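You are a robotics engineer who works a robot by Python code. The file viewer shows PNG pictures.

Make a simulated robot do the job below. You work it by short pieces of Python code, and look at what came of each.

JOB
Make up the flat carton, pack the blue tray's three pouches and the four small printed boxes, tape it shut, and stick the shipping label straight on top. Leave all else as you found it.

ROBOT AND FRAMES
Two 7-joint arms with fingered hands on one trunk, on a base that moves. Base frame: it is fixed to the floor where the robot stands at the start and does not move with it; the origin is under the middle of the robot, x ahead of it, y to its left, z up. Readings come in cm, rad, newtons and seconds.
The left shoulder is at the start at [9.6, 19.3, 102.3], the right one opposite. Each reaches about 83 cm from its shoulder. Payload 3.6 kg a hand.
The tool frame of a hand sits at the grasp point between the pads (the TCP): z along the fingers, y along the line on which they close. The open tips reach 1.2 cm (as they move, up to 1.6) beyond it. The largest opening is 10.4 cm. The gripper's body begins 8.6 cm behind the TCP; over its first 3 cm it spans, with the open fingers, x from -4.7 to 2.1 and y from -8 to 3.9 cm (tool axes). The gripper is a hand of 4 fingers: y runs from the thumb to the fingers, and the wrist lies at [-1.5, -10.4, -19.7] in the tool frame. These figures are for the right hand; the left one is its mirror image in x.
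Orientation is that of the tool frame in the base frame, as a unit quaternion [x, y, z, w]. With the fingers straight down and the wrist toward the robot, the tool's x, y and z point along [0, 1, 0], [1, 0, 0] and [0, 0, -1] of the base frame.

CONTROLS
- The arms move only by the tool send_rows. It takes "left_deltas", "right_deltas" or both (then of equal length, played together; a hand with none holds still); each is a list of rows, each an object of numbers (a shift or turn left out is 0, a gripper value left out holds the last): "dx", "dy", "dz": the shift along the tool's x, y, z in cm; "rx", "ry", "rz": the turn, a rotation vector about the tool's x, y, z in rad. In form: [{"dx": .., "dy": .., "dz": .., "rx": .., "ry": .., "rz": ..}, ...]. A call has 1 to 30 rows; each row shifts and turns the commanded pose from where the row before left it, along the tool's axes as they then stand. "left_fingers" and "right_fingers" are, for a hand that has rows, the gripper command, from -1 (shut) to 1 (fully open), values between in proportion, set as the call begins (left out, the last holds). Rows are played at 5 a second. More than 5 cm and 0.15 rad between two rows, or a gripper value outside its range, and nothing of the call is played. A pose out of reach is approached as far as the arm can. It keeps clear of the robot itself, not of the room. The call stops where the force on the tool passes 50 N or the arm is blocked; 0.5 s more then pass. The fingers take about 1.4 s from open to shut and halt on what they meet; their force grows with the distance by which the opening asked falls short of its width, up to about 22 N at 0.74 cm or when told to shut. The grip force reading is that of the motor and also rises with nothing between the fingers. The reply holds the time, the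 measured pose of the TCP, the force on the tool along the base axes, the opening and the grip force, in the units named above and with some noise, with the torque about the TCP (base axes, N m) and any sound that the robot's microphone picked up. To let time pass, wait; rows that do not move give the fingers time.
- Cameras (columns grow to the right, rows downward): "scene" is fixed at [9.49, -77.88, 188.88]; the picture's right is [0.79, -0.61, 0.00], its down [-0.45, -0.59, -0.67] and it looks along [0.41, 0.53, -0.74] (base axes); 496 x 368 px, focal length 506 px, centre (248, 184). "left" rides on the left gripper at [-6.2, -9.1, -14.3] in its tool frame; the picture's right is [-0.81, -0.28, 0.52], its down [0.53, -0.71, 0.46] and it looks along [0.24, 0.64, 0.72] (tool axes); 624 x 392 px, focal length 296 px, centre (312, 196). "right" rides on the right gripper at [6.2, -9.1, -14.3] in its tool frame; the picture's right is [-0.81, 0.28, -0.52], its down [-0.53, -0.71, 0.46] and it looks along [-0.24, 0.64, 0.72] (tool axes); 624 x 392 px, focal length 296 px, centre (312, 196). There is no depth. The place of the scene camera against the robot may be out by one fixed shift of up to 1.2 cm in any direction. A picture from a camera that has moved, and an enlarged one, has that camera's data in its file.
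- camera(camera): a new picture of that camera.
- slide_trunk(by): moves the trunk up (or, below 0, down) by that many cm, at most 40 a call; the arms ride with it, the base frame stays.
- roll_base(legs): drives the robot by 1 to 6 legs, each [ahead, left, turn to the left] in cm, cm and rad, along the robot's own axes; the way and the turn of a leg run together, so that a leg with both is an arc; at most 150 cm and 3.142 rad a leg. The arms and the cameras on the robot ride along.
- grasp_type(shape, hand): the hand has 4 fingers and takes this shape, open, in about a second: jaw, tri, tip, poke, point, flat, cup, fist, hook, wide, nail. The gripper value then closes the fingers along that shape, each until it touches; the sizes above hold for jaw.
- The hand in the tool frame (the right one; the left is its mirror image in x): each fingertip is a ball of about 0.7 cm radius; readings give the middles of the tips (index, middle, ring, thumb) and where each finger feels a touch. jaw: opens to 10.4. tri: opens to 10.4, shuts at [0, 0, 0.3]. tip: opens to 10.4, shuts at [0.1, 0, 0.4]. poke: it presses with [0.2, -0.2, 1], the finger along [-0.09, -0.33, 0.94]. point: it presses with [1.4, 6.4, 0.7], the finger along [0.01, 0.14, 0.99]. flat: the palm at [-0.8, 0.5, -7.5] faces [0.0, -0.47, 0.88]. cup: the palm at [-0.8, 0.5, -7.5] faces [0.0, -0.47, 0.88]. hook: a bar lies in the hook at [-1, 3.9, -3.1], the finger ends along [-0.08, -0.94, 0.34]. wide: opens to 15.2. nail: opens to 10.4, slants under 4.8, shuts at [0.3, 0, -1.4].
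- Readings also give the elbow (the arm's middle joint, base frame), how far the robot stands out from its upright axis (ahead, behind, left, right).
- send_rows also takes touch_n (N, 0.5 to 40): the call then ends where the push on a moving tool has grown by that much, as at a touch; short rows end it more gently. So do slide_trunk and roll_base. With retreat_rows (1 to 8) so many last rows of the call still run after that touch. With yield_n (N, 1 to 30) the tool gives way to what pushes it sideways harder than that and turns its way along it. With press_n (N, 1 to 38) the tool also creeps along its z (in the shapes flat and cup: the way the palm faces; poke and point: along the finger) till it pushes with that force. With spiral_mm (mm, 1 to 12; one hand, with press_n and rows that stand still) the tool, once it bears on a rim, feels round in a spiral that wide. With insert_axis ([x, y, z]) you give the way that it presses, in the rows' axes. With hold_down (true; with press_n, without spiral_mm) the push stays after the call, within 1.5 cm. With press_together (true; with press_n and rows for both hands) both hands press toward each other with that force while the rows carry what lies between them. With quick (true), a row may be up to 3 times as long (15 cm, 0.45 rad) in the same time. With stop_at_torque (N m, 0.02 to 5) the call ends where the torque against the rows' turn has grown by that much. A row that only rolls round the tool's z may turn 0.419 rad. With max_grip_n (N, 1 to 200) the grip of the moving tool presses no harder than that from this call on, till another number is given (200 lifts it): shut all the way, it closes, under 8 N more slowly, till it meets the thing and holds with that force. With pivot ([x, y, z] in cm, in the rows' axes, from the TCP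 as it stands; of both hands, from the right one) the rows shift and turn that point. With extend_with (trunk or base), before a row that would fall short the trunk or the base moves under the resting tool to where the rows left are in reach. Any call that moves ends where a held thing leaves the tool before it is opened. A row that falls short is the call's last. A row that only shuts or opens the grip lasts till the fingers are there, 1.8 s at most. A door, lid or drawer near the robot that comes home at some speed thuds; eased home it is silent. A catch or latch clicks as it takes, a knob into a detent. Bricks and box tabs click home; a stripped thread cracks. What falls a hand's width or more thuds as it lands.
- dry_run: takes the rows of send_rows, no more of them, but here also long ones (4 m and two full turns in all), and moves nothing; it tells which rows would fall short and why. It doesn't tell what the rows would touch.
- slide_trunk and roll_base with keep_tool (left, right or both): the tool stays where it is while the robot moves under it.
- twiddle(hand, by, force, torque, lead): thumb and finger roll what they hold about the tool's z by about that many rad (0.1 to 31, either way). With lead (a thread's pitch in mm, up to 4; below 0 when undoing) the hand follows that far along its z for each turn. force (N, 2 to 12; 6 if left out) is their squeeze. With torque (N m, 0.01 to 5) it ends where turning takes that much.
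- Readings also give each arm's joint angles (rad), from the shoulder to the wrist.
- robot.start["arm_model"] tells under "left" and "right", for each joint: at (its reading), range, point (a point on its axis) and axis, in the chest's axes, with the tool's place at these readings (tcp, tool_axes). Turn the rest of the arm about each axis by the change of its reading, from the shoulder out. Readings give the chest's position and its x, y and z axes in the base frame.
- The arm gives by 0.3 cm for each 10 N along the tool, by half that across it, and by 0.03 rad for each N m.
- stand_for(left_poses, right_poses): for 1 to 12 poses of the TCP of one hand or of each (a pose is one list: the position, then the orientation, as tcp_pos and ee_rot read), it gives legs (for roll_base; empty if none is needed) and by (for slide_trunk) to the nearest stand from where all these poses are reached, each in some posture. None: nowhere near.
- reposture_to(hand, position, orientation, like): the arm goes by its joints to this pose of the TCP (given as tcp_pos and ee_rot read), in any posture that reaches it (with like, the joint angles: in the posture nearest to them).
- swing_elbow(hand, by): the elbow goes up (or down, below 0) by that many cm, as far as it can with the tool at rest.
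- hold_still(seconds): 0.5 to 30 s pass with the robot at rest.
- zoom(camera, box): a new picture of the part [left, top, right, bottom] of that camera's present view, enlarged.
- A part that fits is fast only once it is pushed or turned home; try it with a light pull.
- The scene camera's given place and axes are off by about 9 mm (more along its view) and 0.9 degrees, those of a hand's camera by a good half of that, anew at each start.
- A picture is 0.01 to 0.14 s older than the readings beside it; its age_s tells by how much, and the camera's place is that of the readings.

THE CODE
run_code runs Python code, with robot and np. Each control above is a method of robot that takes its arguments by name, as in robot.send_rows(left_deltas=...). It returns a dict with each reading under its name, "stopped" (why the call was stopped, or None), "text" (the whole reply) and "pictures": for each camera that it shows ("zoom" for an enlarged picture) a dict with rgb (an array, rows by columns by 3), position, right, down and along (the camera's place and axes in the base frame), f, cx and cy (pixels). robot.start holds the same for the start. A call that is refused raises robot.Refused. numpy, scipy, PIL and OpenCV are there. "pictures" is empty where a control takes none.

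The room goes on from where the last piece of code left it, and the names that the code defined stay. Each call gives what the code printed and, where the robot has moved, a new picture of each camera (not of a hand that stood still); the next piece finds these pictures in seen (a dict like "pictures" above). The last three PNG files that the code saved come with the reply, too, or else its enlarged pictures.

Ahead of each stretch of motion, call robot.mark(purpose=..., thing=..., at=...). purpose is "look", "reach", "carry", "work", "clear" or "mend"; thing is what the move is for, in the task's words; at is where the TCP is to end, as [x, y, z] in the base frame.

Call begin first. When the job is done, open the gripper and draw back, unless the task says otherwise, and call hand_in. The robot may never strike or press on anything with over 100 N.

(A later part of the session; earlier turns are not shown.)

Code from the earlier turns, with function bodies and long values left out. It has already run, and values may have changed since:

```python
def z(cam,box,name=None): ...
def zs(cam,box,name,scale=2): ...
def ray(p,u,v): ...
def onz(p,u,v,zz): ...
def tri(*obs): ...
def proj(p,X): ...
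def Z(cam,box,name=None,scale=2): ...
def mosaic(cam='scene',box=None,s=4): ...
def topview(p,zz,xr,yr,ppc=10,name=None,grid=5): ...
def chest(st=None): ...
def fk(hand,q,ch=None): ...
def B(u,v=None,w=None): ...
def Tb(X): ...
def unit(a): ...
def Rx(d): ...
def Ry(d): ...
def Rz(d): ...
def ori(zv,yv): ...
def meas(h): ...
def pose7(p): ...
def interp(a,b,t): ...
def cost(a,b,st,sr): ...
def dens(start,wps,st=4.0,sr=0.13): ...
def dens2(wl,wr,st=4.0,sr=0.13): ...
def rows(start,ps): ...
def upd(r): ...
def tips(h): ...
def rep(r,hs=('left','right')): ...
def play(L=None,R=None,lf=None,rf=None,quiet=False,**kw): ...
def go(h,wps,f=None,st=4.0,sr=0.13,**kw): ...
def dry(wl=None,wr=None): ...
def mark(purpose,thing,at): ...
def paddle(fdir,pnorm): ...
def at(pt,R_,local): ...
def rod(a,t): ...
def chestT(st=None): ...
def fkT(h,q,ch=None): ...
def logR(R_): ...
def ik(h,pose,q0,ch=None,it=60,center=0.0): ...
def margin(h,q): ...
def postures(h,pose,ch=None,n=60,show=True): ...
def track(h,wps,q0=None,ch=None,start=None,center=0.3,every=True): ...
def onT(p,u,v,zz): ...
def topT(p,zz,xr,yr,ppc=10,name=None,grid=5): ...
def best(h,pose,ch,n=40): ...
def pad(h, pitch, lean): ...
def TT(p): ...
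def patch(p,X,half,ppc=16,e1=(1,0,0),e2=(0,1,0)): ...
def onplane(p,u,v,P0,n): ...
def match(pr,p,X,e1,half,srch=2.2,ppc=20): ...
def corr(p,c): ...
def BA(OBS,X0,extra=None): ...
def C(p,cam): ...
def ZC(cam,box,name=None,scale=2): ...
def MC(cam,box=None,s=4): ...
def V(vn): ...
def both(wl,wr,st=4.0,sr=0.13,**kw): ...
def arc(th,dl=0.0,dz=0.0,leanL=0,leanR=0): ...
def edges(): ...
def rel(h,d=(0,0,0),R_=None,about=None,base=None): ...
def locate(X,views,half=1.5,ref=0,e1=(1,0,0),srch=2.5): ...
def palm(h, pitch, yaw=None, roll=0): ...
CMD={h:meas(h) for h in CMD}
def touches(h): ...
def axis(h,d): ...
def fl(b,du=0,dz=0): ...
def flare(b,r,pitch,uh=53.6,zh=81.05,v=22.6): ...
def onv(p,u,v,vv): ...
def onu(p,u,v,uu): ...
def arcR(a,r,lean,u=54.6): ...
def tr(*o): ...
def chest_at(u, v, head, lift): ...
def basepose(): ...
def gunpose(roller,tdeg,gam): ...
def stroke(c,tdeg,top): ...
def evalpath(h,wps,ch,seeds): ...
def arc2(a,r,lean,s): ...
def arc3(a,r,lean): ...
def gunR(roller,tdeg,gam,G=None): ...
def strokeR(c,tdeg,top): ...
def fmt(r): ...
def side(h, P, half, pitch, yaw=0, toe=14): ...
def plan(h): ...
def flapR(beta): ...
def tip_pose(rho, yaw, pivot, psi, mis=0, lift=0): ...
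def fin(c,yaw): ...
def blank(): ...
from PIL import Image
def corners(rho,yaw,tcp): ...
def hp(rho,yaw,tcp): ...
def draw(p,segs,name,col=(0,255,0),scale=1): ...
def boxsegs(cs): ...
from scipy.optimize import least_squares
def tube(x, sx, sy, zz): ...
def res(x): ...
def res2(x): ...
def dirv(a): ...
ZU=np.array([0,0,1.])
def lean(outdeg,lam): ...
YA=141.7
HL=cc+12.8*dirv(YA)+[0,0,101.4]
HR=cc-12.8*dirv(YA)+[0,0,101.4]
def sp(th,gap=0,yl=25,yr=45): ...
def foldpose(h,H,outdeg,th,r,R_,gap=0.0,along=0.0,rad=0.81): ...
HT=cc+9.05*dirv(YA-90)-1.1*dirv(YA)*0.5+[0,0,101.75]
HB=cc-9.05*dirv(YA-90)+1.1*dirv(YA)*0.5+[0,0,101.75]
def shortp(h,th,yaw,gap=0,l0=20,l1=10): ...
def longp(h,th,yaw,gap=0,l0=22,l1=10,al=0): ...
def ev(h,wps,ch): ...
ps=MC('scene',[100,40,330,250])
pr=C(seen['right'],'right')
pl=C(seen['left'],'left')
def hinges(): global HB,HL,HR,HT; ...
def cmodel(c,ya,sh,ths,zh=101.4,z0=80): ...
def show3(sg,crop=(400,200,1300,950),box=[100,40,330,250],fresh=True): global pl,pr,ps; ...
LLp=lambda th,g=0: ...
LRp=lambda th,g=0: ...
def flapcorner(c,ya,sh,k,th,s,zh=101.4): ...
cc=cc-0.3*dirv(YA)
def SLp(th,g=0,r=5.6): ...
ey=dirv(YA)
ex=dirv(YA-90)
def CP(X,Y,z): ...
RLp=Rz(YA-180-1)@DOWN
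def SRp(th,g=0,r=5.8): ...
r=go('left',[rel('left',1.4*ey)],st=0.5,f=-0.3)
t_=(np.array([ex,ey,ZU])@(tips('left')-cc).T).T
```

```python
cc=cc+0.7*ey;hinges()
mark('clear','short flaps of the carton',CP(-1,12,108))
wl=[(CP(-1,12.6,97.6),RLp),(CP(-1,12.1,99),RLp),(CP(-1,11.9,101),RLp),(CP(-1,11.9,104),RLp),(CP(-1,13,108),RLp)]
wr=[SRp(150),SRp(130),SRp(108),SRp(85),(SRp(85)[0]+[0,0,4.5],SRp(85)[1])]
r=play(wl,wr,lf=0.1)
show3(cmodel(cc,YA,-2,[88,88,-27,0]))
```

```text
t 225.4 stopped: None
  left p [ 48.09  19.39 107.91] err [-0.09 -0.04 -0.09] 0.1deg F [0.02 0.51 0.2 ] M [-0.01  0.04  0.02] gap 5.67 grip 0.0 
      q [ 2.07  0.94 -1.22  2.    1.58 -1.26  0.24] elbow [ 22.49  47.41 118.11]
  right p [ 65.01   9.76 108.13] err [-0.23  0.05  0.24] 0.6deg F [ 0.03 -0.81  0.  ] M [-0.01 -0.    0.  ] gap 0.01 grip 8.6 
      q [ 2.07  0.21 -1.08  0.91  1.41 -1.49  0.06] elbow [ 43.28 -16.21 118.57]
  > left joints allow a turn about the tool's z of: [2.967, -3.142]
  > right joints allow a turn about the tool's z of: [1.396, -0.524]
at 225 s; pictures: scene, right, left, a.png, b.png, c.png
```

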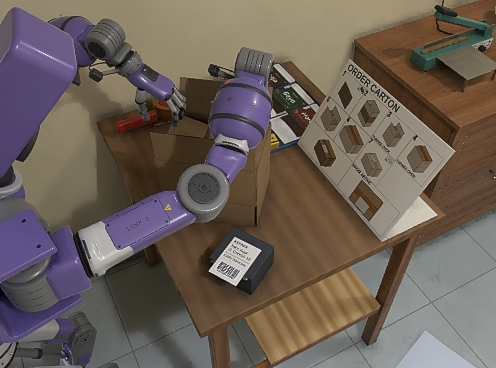

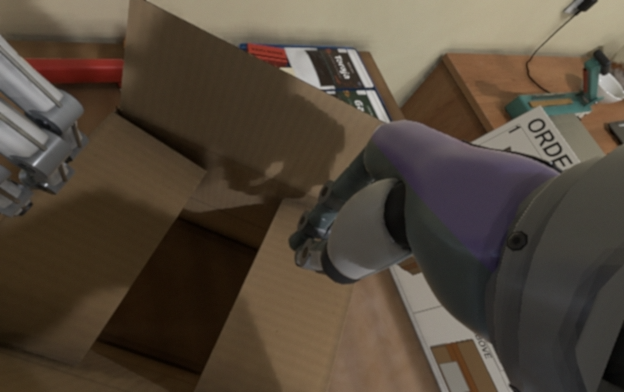

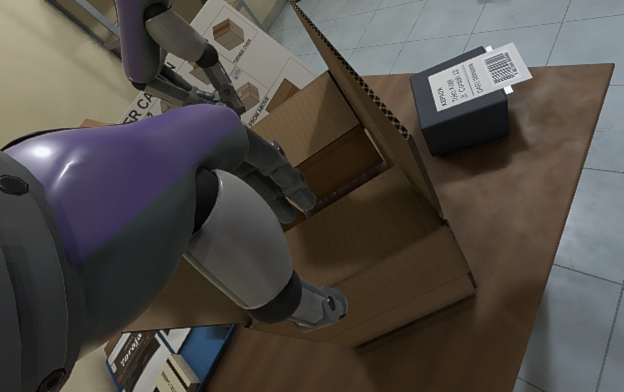

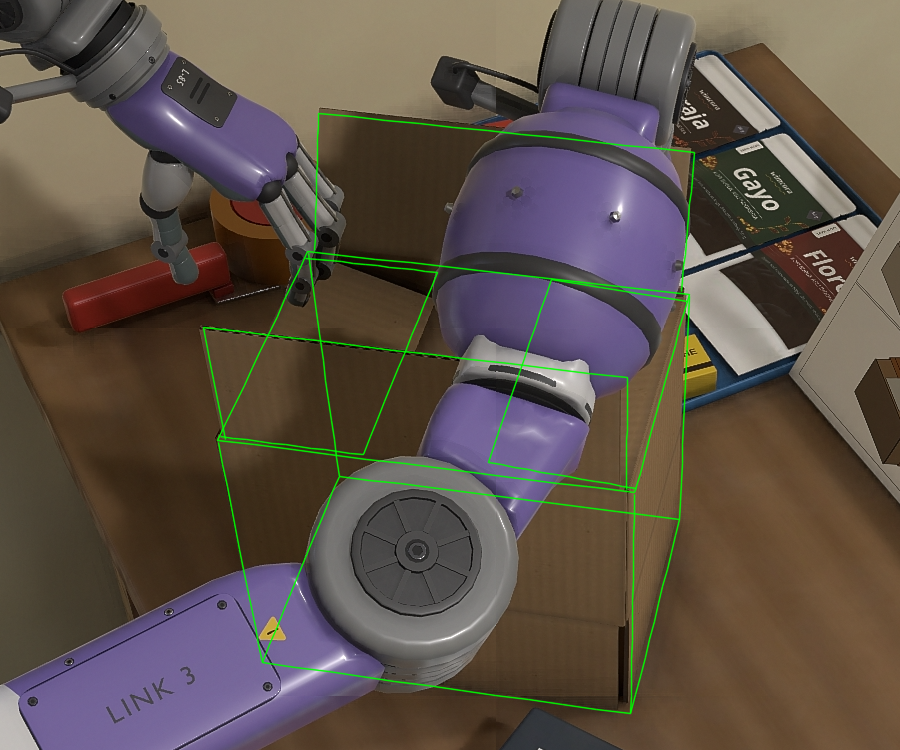

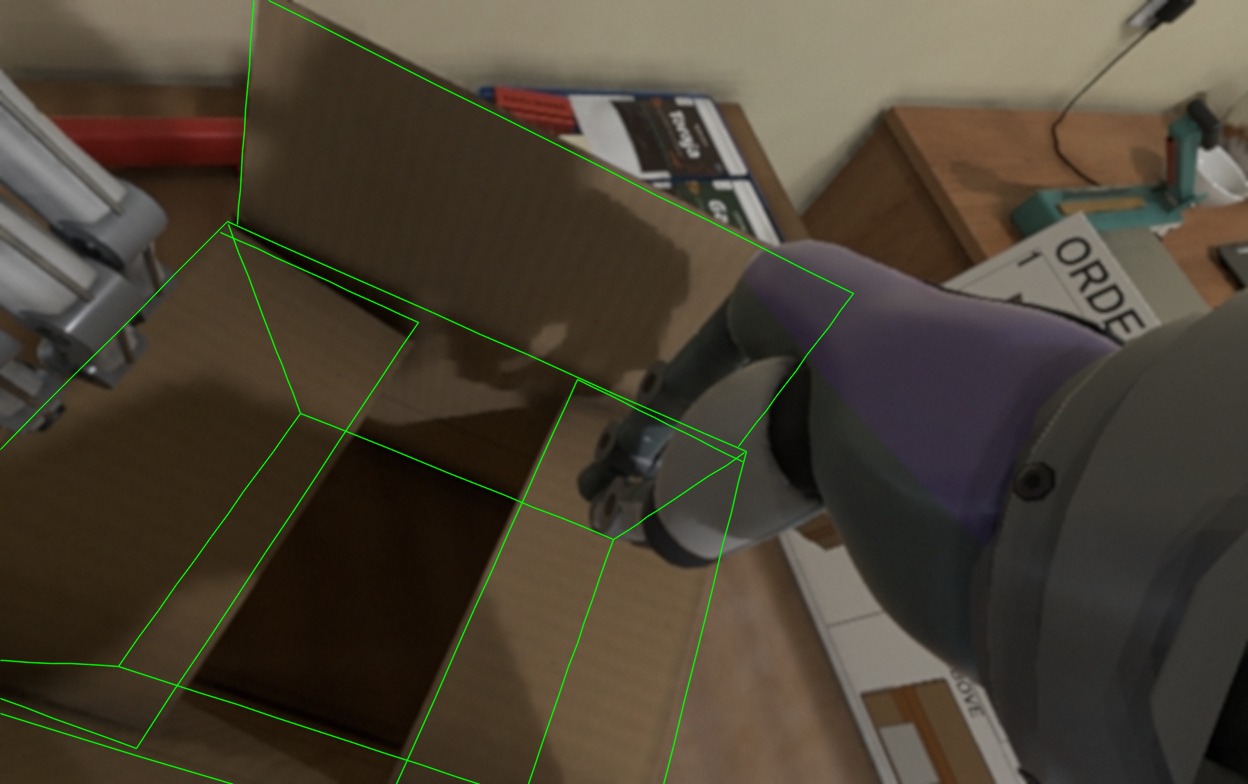

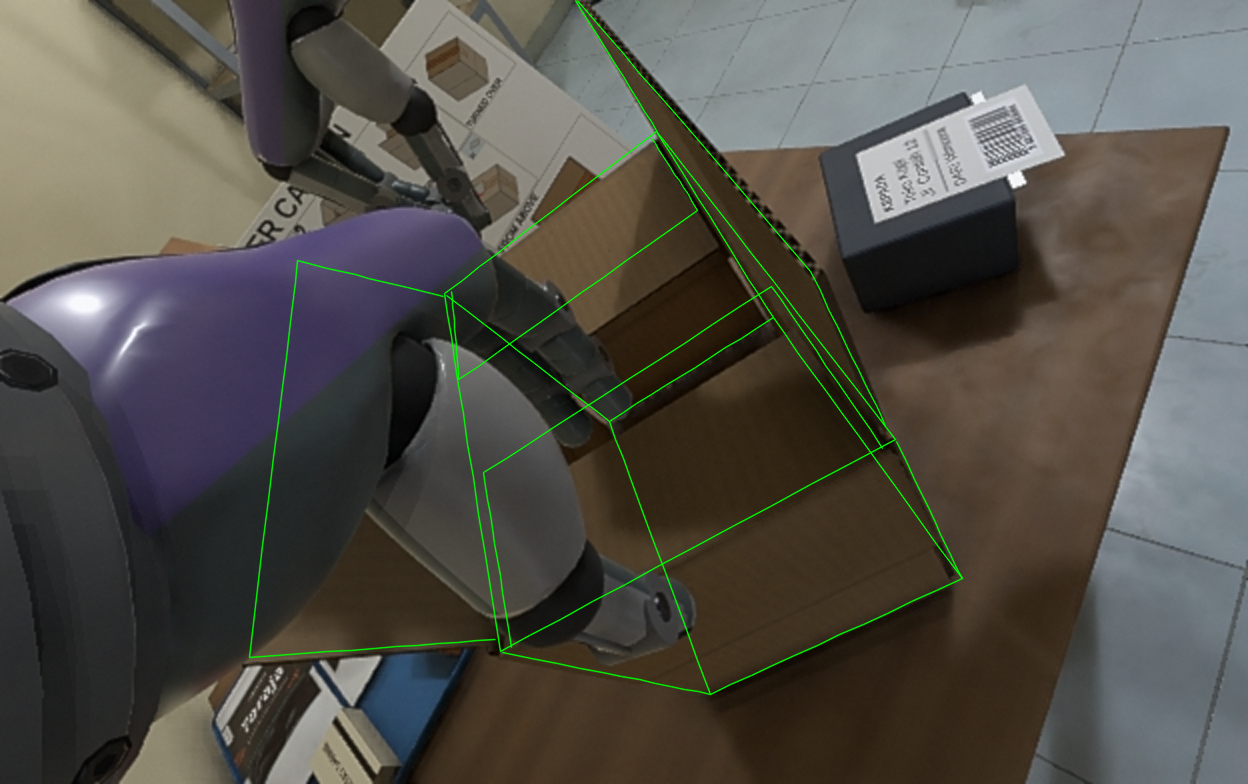

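```python
cc=cc+0.15*ey+0.1*ex
def hinges():
    global HL,HR,HT,HB
    HL=cc+12.8*dirv(YA)+[0,0,101.4];HR=cc-12.8*dirv(YA)+[0,0,101.4]
    HT=cc+9.05*dirv(YA-90)+[0,0,101.75];HB=cc-9.05*dirv(YA-90)+[0,0,101.75]
hinges()
Mx=np.array([ex,ey,ZU]);f=lambda p,l:(Mx@(p[0]+p[1]@np.array(l)-cc)).round(1)
LLp=lambda th,g=0:longp('left',th,-18,g,27,30,al=3)
LRp=lambda th,g=0:longp('right',th,-18,g,20,16,al=3)
for tl,tr in[(-27,0),(30,45),(90,90)]:
    a,b=LLp(tl),LRp(tr)
    print('L',f(a,[0,0,0]),'cam',f(a,[-6.2,-9.1,-14.3]),'wr',f(a,[1.5,-10.4,-19.7]),' R',f(b,[0,0,0]),'cam',f(b,[6.2,-9.1,-14.3]),'wr',f(b,[-1.5,-10.4,-19.7]))
a=LLp(-27,1.0);b=LRp(0,1.0)
wl=[(CP(5,16.5,110),interp(CMD['left'],a,0.4)[1]),(CP(15.5,15.5,109),a[1]),(a[0]+1.5*ex+4*ey,a[1]),a]
wr=[(CP(0,-5,114),interp(CMD['right'],b,0.25)[1]),(CP(-7,-1,114.5),interp(CMD['right'],b,0.7)[1]),(b[0]+[0,0,4.5]-1.0*ex,b[1]),b]
track('left',wl+[LLp(30),LLp(90)]);track('right',wr+[LRp(45),LRp(90)])
r=dry(wl+[LLp(30),LLp(90)],wr+[LRp(45),LRp(90)])
```

```text
L [ 13.5   3.1 107. ] cam [ 12.    9.4 123.8] wr [ 20.5  13.3 125.5]  R [-10.8   3.6 108.6] cam [-13.1  14.3 123. ] wr [-22.2  12.8 125.4]
L [  6.5   3.1 108.7] cam [  5.5   9.4 125.6] wr [ 14.   13.3 127.1]  R [ -5.1   3.6 107.8] cam [ -7.   14.3 122.3] wr [-16.   12.8 125. ]
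L [  2.    3.1 104. ] cam [  1.4   9.4 120.8] wr [ 10.   13.3 122.1]  R [ -2.1   3.6 103.2] cam [ -3.5  14.3 117.7] wr [-12.4  12.8 120.7]
   left [ 2.02  1.01 -1.12  1.77  1.75 -1.38  0.14] err 0.000 m 0.62 elbow [ 20.24  48.2  117.69] wrist [ 43.54  35.8  129.56]
   left [ 2.03  0.81 -1.11  1.09  1.82 -1.53 -0.02] err 0.000 m 0.48 elbow [ 25.46  44.79 117.67] wrist [ 52.63  46.   127.57]
   left [ 2.04  0.52 -1.09  0.73  1.71 -1.49 -0.12] err 0.000 m 0.50 elbow [ 31.64  38.08 117.78] wrist [ 59.49  41.05 125.1 ]
   left [ 2.05  0.39 -1.05  0.61  1.65 -1.48 -0.12] err 0.000 m 0.52 elbow [ 33.7   34.57 118.31] wrist [ 61.7   37.39 125.1 ]
   left [ 2.    0.55 -1.07  1.15  1.68 -1.43  0.26] err 0.000 m 0.54 elbow [ 31.12  38.84 116.68] wrist [ 57.14  31.62 127.11]
   left [ 1.88  0.61 -1.1   1.39  1.65 -1.32  0.41] err 0.000 m 0.63 elbow [ 29.69  40.34 113.54] wrist [ 54.64  28.45 122.15]
   right [ 2.19  0.36 -1.21  1.24  1.42 -1.43  0.57] err 0.000 m 0.55 elbow [ 42.81 -21.12 122.09] wrist [ 58.02   0.46 133.99]
   right [ 2.31  0.58 -1.36  1.9   1.21 -1.54  1.52] err 0.000 m 0.46 elbow [ 40.74 -27.87 124.47] wrist [ 44.13  -0.31 132.68]
   right [ 2.49  0.55 -1.52  2.24  1.23 -1.75  2.21] err 0.000 m 0.25 elbow [ 39.48 -27.08 128.97] wrist [ 33.83   1.3  129.94]
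   right [ 2.4   0.53 -1.59  2.26  1.1  -1.73  2.27] err 0.000 m 0.25 elbow [ 40.7  -26.16 126.52] wrist [ 34.45   2.09 125.44]
   right [ 2.35  0.36 -1.61  1.98  1.06 -1.68  2.16] err 0.000 m 0.30 elbow [ 42.03 -21.03 125.62] wrist [ 38.93   7.76 125.05]
   right [ 2.24  0.28 -1.64  1.86  0.96 -1.65  2.13] err 0.000 m 0.34 elbow [ 42.97 -18.27 122.27] wrist [ 41.16  10.59 120.75]
every row is in reach
left fingertips at the last pose, as now bent (base frame): [[62.2, 3.6, 103.2], [62.9, 5.0, 102.4], [63.7, 6.5, 101.9], [56.3, 7.8, 104.2]]
right fingertips at the last pose, as now bent (base frame): [[56.7, 4.1, 103.0], [55.8, 2.6, 102.7], [55.1, 1.1, 102.5], [55.8, 3.8, 103.0]]
at 225 s; pictures: scene
```

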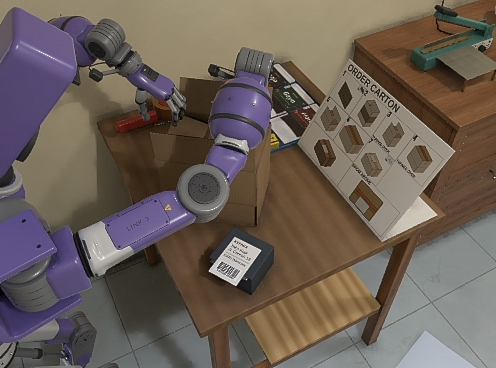

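```python
mark('reach','long flaps of the carton',a[0])
r=both(wl,wr,lf=-1,rf=-1,max_grip_n=15,sr=0.14)
if not r['stopped']:
    mark('work','long flaps of the carton',LLp(90)[0])
    TH=[(-27,0),(-17,8),(-5,17),(8,27),(22,37),(36,46),(48,54),(60,62)]
    r=play([LLp(t) for t,_ in TH],[LRp(t) for _,t in TH])
show3(cmodel(cc,YA,-2,[None,None,60,62]))
```

```text
t 228.5 stopped: None
  left p [ 65.5   25.6  106.45] err [ 0.04  0.1  -0.08] 0.1deg F [ 0.43 -0.13  0.4 ] M [-0.01  0.02 -0.02] gap 0.01 grip 14.9 
      q [ 2.1   0.41 -1.22  0.62  1.8  -1.43 -0.12] elbow [ 33.25  35.2  118.99]
  right p [ 48.47   5.11 108.57] err [-0.37 -0.23 -0.05] 0.6deg F [0.07 0.21 0.7 ] M [-0.01 -0.   -0.04] gap 0.01 grip 15.0 
      q [ 2.33  0.54 -1.52  2.28  1.07 -1.79  2.24] elbow [ 40.96 -26.32 124.95]
  > left joints allow a turn about the tool's z of: [0.175, -1.222]
  > right joints allow a turn about the tool's z of: [0.873, -4.887]
t 230.5 stopped: None
  left p [ 58.61  16.89 106.57] err [-0.02  0.03  0.13] 0.4deg F [1.95 2.26 3.3 ] M [ 0.13 -0.07 -0.02] gap 0.01 grip 14.7 
      q [ 2.03  0.63 -1.26  1.33  1.78 -1.27  0.37] elbow [ 29.83  40.79 117.17]
  right p [ 53.77  11.66 106.69] err [-0.22 -0.21  0.43] 0.8deg F [-1.49 -4.41  6.3 ] M [ 0.04 -0.04 -0.03] gap 0.01 grip 14.7 
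      q [ 2.29  0.33 -1.59  1.93  1.   -1.69  2.13] elbow [ 42.51 -20.06 123.99]
  > left_touch: [-, -, [3.12, -0.1, 0.7], -]
  > left joints allow a turn about the tool's z of: [1.047, -1.745]
  > right joints allow a turn about the tool's z of: [1.222, -4.363]
at 230 s; pictures: scene, right, left, a.png, b.png, c.png
```

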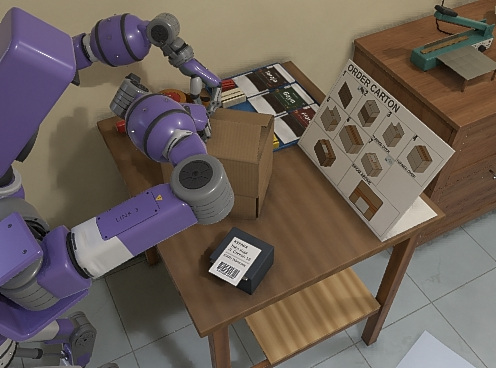

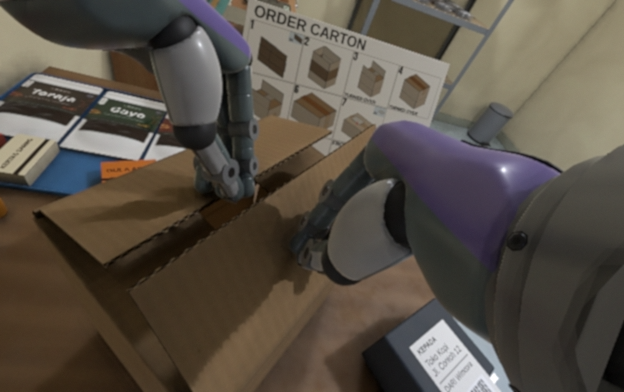

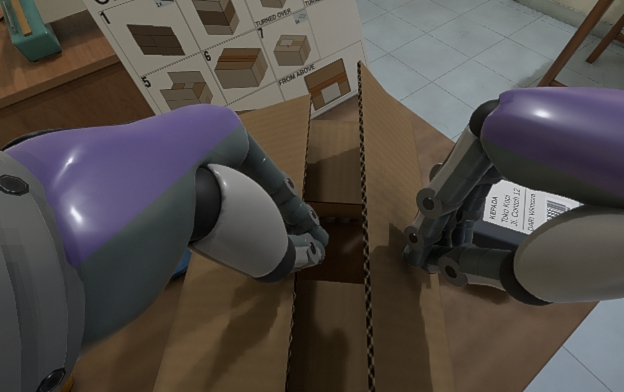

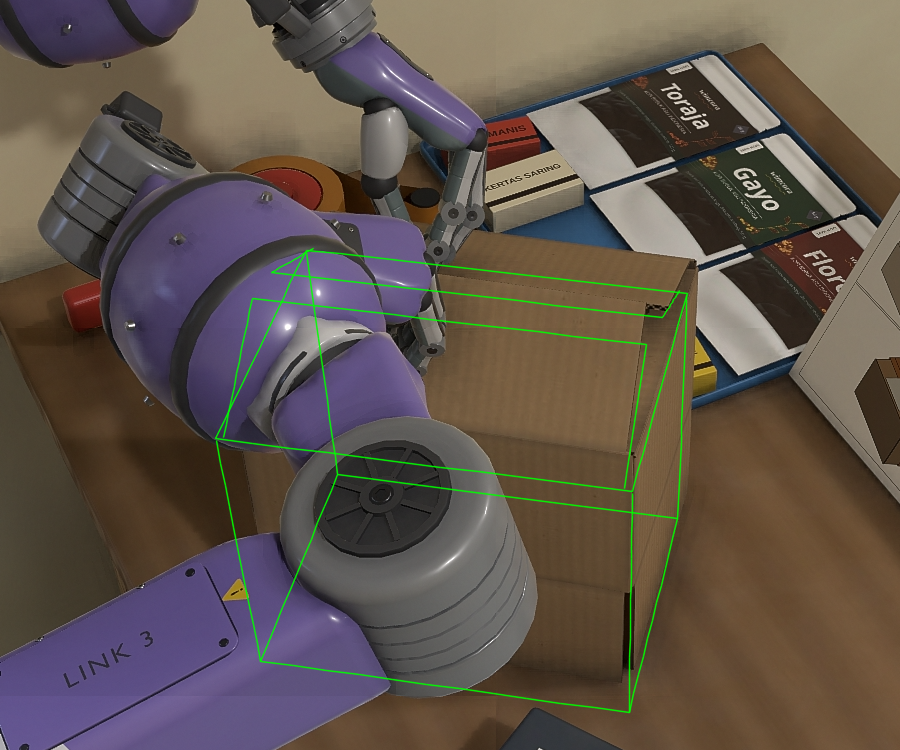

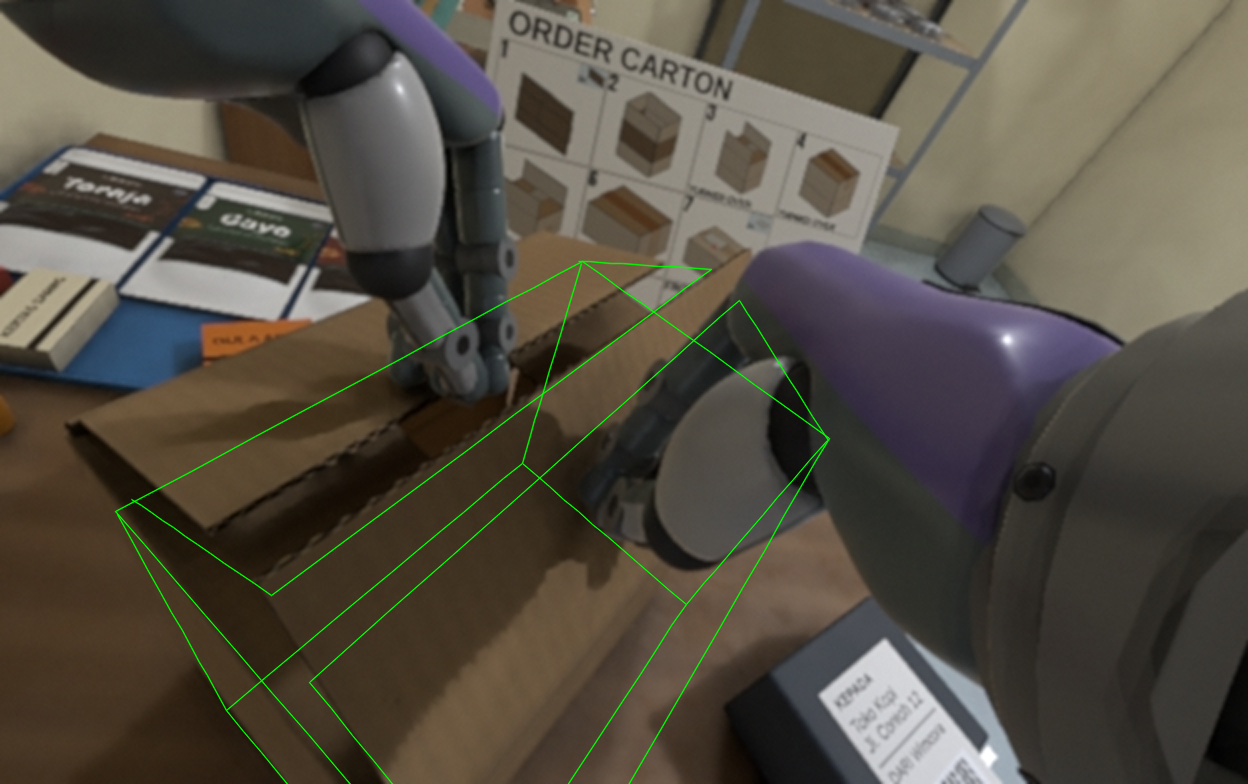

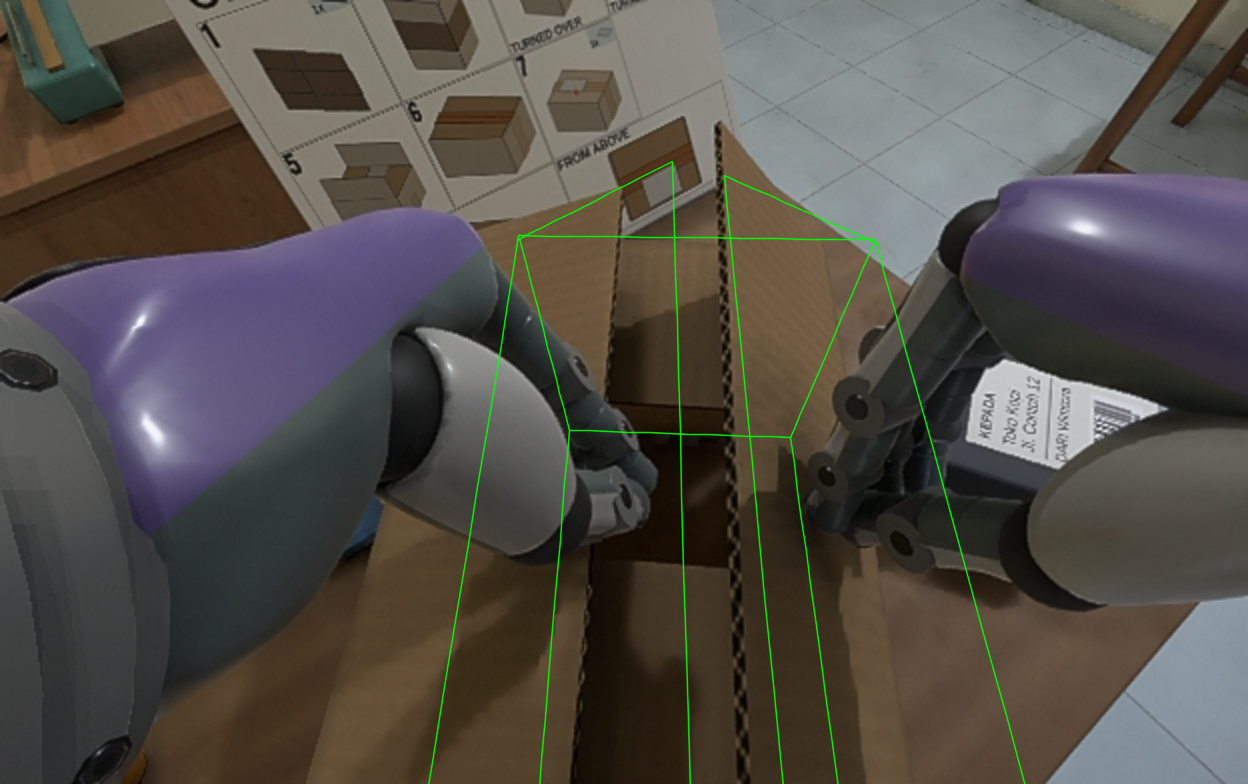

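```python
def cpt(x,a,b,z): return np.array([x[0],x[1],0])+a*9.05*dirv(x[2]-90+x[3])+b*12.8*dirv(x[2])+z*ZU
def ltip(x,a,b,th,zh=101.75):
    t=np.radians(th);return cpt(x,a,0,zh)+b*12.3*dirv(x[2])+9.05*(np.cos(t)*ZU-a*np.sin(t)*dirv(x[2]-90))
obs=[(ps,(1033,655),lambda x:cpt(x,-1,-1,101.6)),(ps,(1097,461),lambda x:cpt(x,1,-1,101.6)),(ps,(1033,876),lambda x:cpt(x,-1,-1,80)),(pr,(34,212),lambda x:cpt(x,1,1,101.6)),
 (pr,(105,264),lambda x:ltip(x,1,1,x[4])),(pr,(130,291),lambda x:ltip(x,-1,1,x[5])),(pl,(360,62),lambda x:ltip(x,-1,-1,x[5])),(pl,(311,95),lambda x:ltip(x,1,-1,x[4])),(ps,(1044,504),lambda x:ltip(x,-1,-1,x[5]))]
def resf(x): return np.concatenate([(np.array(proj(p,g(x))[:2])-uv)/(p['f']/1000)*(2 if p is ps else 0.6) for p,uv,g in obs])
s=least_squares(resf,[cc[0]+2,cc[1]+2,YA,-2,70,55],loss='soft_l1',f_scale=4);print(s.x,resf(s.x).round(0))
print((Mx@(np.array([s.x[0],s.x[1],0])-cc)))
show3(cmodel(s.x[:2],s.x[2],s.x[3],[None,None,s.x[4],s.x[5]]),fresh=False)
```

```text
[ 61.31  14.93 139.29  -2.17  70.04  36.68] [  4.  -0.   6.   4.   0.   1.   0.   3.  -1.   3.  -5.  -0.   1. -13.  -0.  -6.   5.  -2.]
[ 3.5  -0.24  0.  ]
at 230 s; pictures: a.png, b.png, c.png
```

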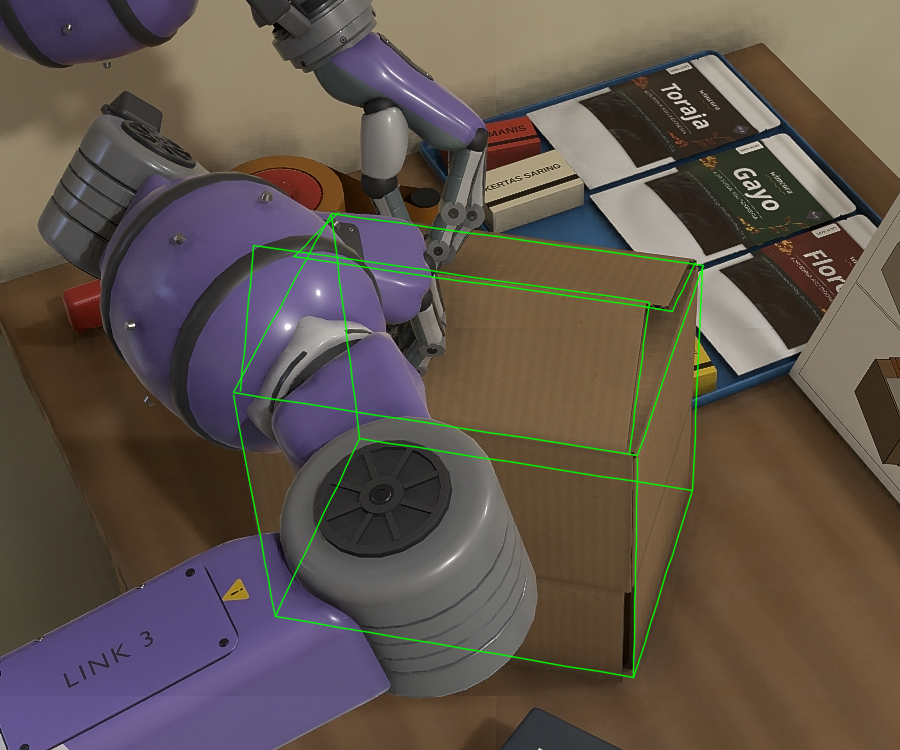

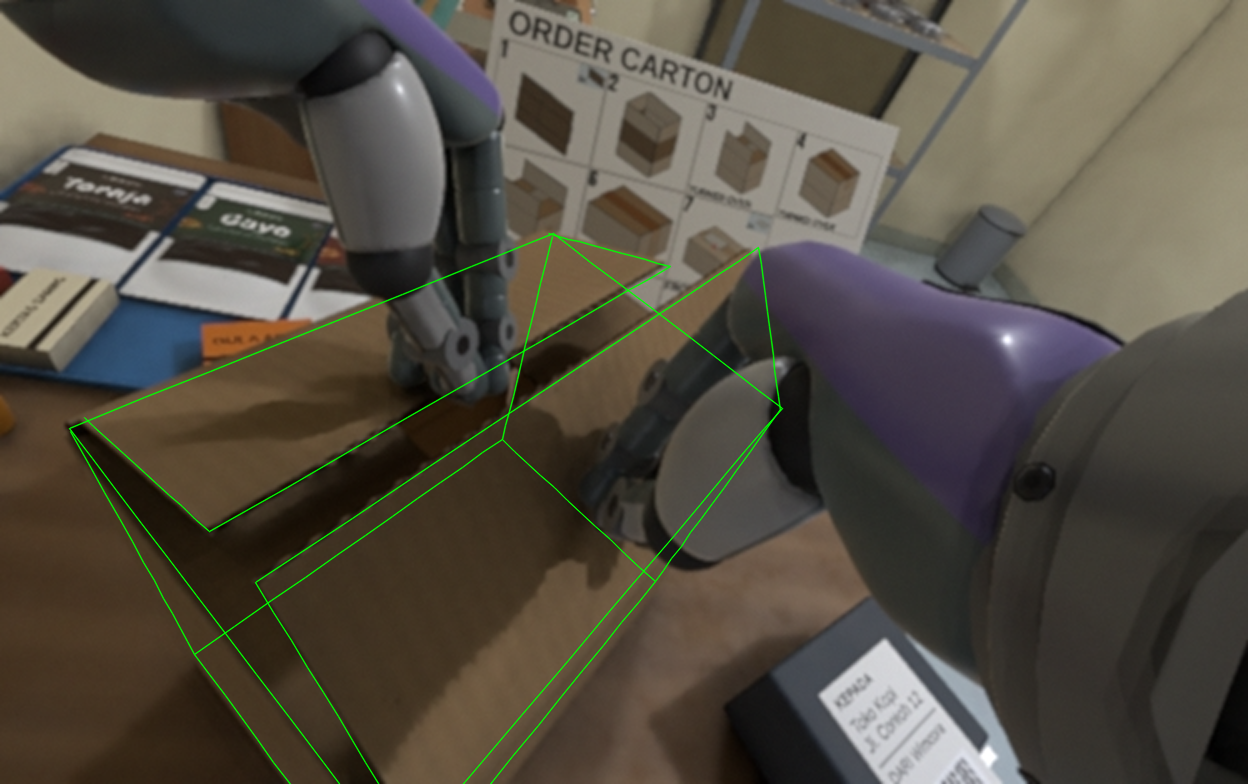

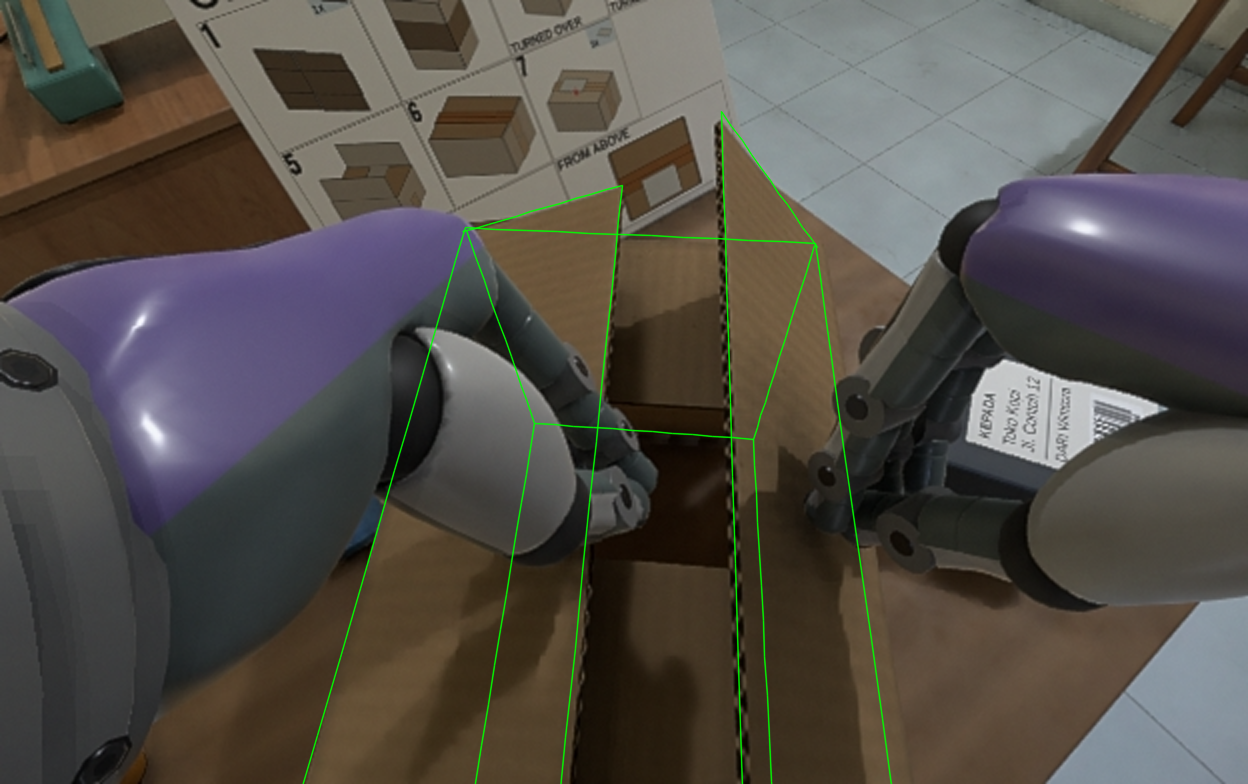

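```python
cc=np.array([s.x[0],s.x[1],0]);YA=s.x[2];hinges();ex=dirv(YA-90);ey=dirv(YA);Mx=np.array([ex,ey,ZU])
def polar(h,H,o):
    b=tips(h)-H;n=dirv(o);return [(round(float(np.degrees(np.arctan2(-x@n,x[2]))),0),round(float(np.hypot(x@n,x[2])),1),round(float(x@ey),1)) for x in b]
print(polar('left',HT,YA-90));print(polar('right',HB,YA+90))
RL0=CMD['left'][1];RR0=CMD['right'][1]
def LLp(th,r,g=0): return foldpose('left',HT,YA-90,th,r,RL0,g,3.3)
def LRp(th,r,g=0): return foldpose('right',HB,YA+90,th,r,RR0,g,-3.3)
wl=[LLp(t,r_) for t,r_ in[(70,9.0),(70,8.6),(70,8.2),(72,7.9),(76,7.6),(81,7.4),(86,7.3),(90,7.3)]]
wr=[LRp(t,r_) for t,r_ in[(42,4.9),(50,5.0),(58,5.1),(66,5.3),(73,5.5),(80,5.6),(86,5.7),(90,5.7)]]
print([(Mx@(p[0]-CMD['left'][0])).round(1).tolist() for p in wl]);print([(Mx@(p[0]-CMD['right'][0])).round(1).tolist() for p in wr])
a,b=wl[-1],wr[-1];print('L cam',f(a,[-6.2,-9.1,-14.3]),'R cam',f(b,[6.2,-9.1,-14.3]),f(a,[0,0,0]),f(b,[0,0,0]))
```

```text
[(65.0, 10.7, 2.8), (65.0, 9.5, 3.5), (64.0, 7.9, 4.1), (63.0, 10.6, 3.7)]
[(27.0, 5.3, 3.7), (11.0, 4.5, 3.1), (-8.0, 4.3, 2.1), (17.0, 5.0, 3.9)]
[[0.6, 0.0, -0.0], [1.0, 0.0, -0.1], [1.3, 0.0, -0.3], [1.5, 0.0, -0.6], [1.6, 0.0, -1.2], [1.6, 0.0, -1.7], [1.5, 0.0, -2.1], [1.4, 0.0, -2.5]]
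[[0.6, 0.4, 0.7], [1.4, 0.4, 0.3], [2.2, 0.4, -0.3], [2.9, 0.4, -0.9], [3.5, 0.4, -1.6], [3.9, 0.4, -2.1], [4.2, 0.4, -2.7], [4.2, 0.4, -3.0]]
L cam [  0.    9.7 120.8] R cam [ -5.   14.5 117.7] [  1.1   3.3 103.9] [ -2.9   3.9 103.2]
at 230 s; pictures: none, as the robot has not moved
```

```python
l0=CMD['left']
wl=[l0,l0]+[LLp(t,r_) for t,r_ in[(66,8.3),(63,7.5),(62,6.9),(66,6.7),(72,6.6),(78,6.5),(84,6.5),(89,6.5)]]
wr=[LRp(t,r_) for t,r_ in[(42,4.3),(47,4.5),(49,4.6),(51,4.7),(55,4.8),(63,5.0),(71,5.2),(78,5.4),(84,5.5),(89,5.6)]]
wr=[(p[0]-0.4*ey,p[1]) for p in wr]
print([(Mx@(p[0]-CMD['left'][0])).round(1).tolist() for p in wl]);print([(Mx@(p[0]-CMD['right'][0])).round(1).tolist() for p in wr])
r=play(wl,wr,touch_n=10)
show3(cmodel(cc,YA,-2,[None,None,90,90]))
```

```text
[[0.0, 0.0, 0.0], [0.0, 0.0, 0.0], [1.5, 0.0, 0.2], [2.5, 0.0, 0.2], [3.1, 0.0, 0.0], [3.0, 0.0, -0.4], [2.7, 0.0, -1.0], [2.6, 0.0, -1.6], [2.4, 0.0, -2.0], [2.2, 0.0, -2.4]]
[[0.2, -0.0, 0.2], [0.8, -0.0, 0.1], [1.0, -0.0, 0.1], [1.3, -0.0, 0.0], [1.7, -0.0, -0.2], [2.5, -0.0, -0.7], [3.1, -0.0, -1.4], [3.6, -0.0, -2.0], [3.9, -0.0, -2.5], [4.1, -0.0, -3.0]]
t 234.2 stopped: stopped in row 10 (right hand): the force on the tool changed by as much as was asked; the commanded pose now lies on the row's line, as far along as the tool got
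  left p [ 60.08  18.98 105.11] err [0.01 0.41 1.1 ] 0.6deg F [1.26 1.53 3.  ] M [ 0.11 -0.03  0.  ] gap 0.01 grip 15.4 
      q [ 2.    0.61 -1.25  1.22  1.78 -1.28  0.27] elbow [ 30.22  40.14 116.11]
  right p [ 56.19  14.46 104.9 ] err [-0.5  -0.51  1.6 ] 1.1deg F [-2.83 -4.23  6.  ] M [ 0.05 -0.03 -0.02] gap 0.01 grip 14.7 
      q [ 2.24  0.25 -1.61  1.79  0.94 -1.64  2.1 ] elbow [ 42.9  -17.46 122.41]
  > left_touch: [-, -, [3.15, -0.06, 0.74], -]
  > left joints allow a turn about the tool's z of: [0.873, -1.571]
  > right joints allow a turn about the tool's z of: [1.222, -1.396]
  > stopped in row 10 (right hand): the force on the tool changed by as much as was asked; the commanded pose now lies on the row's line, as far along as the tool got
at 234 s; pictures: scene, right, left, a.png, b.png, c.png
```

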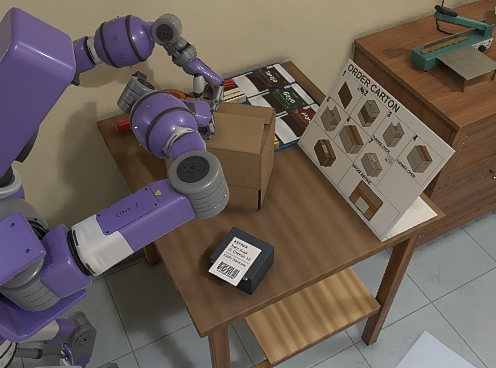

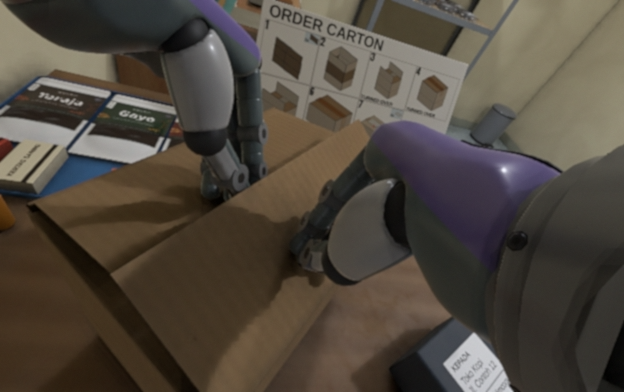

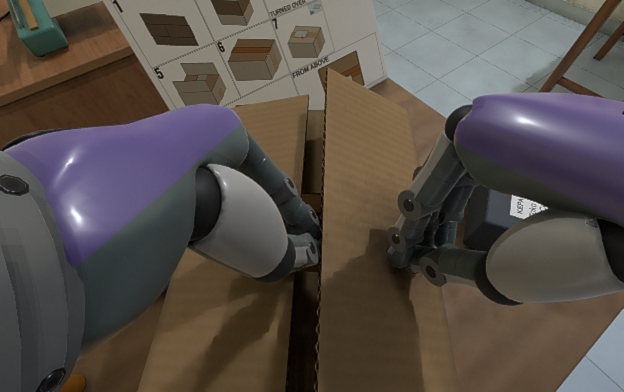

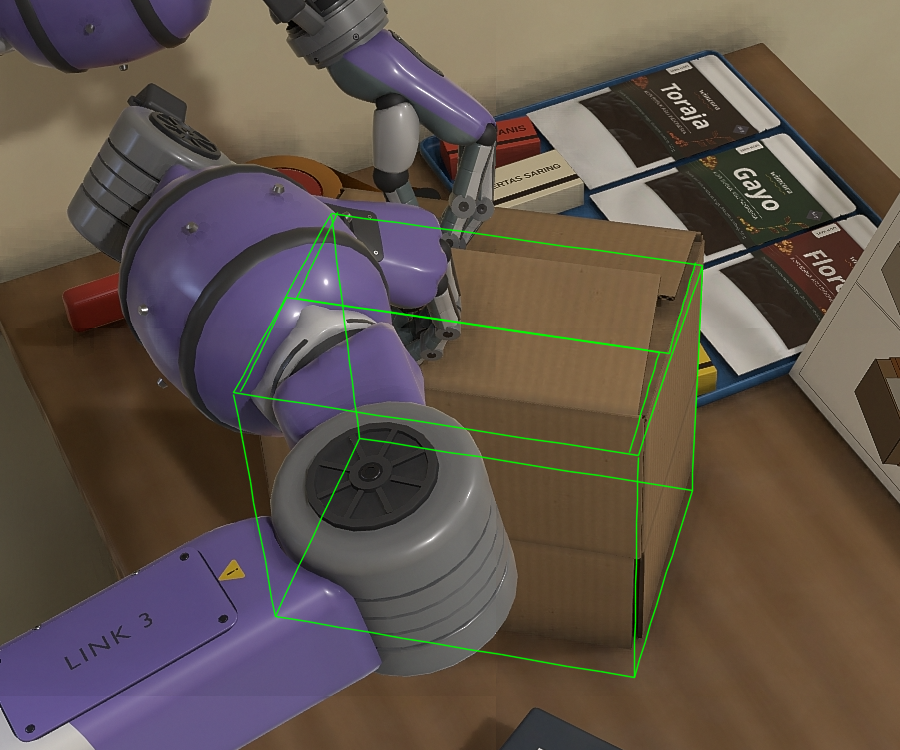

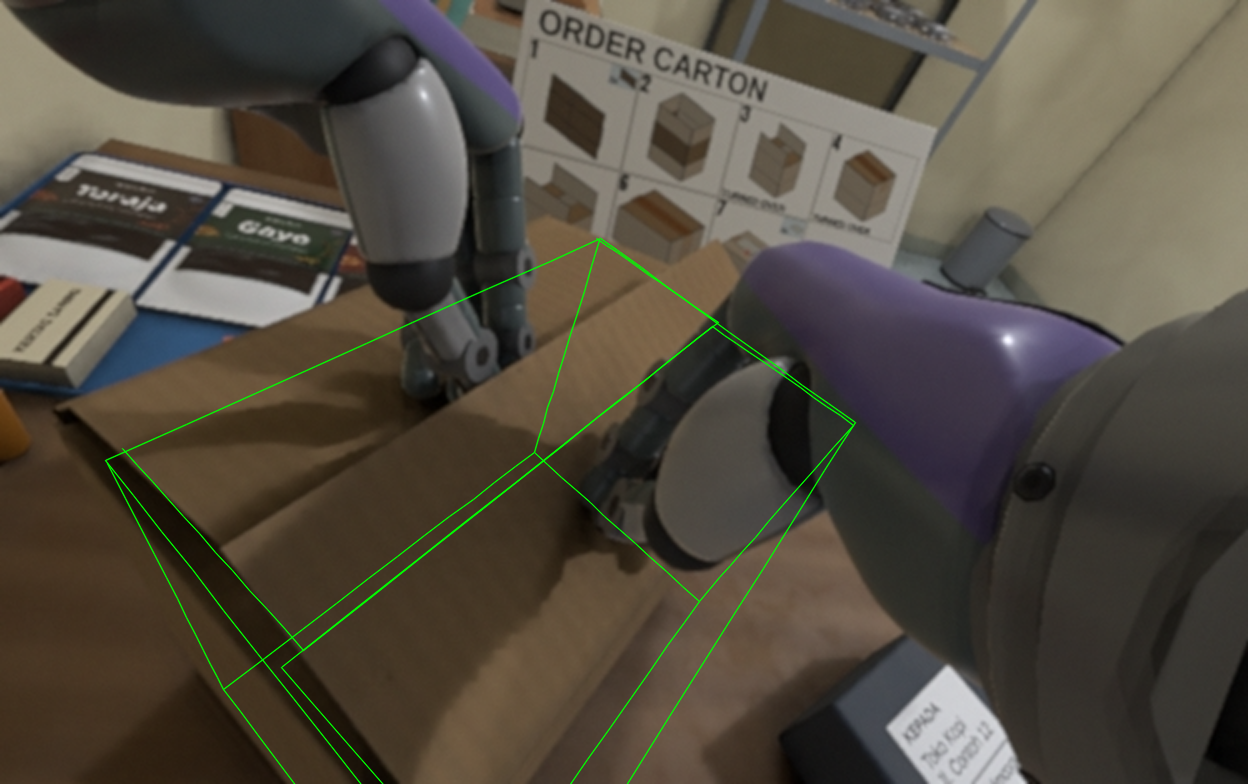

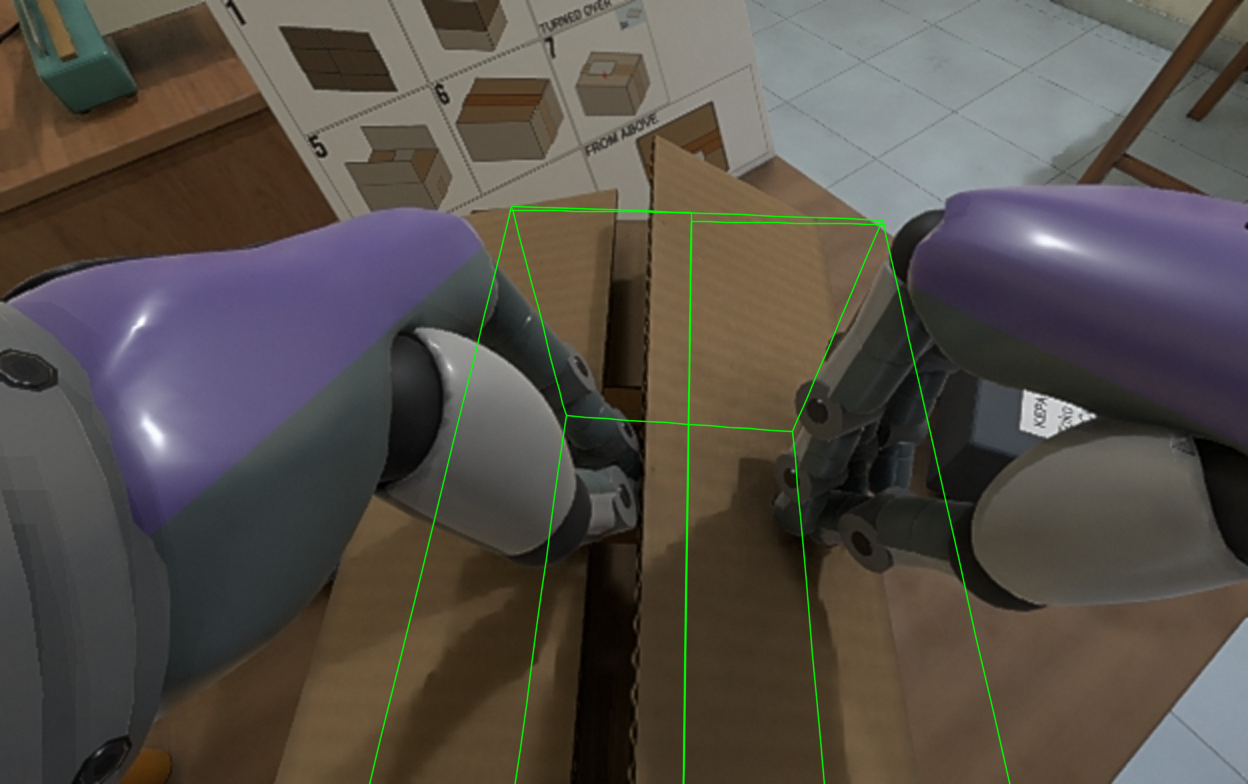

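```python
obs=[(ps,(1043,416+200),lambda x:cpt(x,-1,-1,101.6)),(ps,(1102,433),lambda x:cpt(x,1,-1,101.6)),(pr,(29,205),lambda x:cpt(x,1,1,101.6)),
 (pr,(111,273),lambda x:ltip(x,-1,1,x[5])),(pl,(328,68),lambda x:ltip(x,-1,-1,x[5])),(pl,(308,95),lambda x:ltip(x,1,-1,x[4])),(ps,(1061,474),lambda x:ltip(x,-1,-1,x[5]))]
s=least_squares(resf,[cc[0]+2,cc[1]+2,YA,-2,70,55],loss='soft_l1',f_scale=4);print(s.x,resf(s.x).round(0))
print((Mx@(np.array([s.x[0],s.x[1],0])-cc)))
print('bottom near right',onz(ps,1043,845,80),cpt(s.x,-1,-1,80))
show3(cmodel(s.x[:2],s.x[2],s.x[3],[None,None,s.x[4],s.x[5]]),fresh=False)
im=Image.fromarray(ps['rgb']).crop((950,380,1250,900)).resize((600,1040));im.save('b.png')
```

```text
[ 63.24  17.15 140.54  -2.5   82.05  57.73] [ 7.  2.  7.  1. -2. -0. -2.  3. -3. -5.  7. -1.  4.  0.]
[ 2.94 -0.01  0.  ]
bottom near right [66.82  2.09 80.  ] [67.07  2.29 80.  ]
at 234 s; pictures: a.png, c.png, b.png
```

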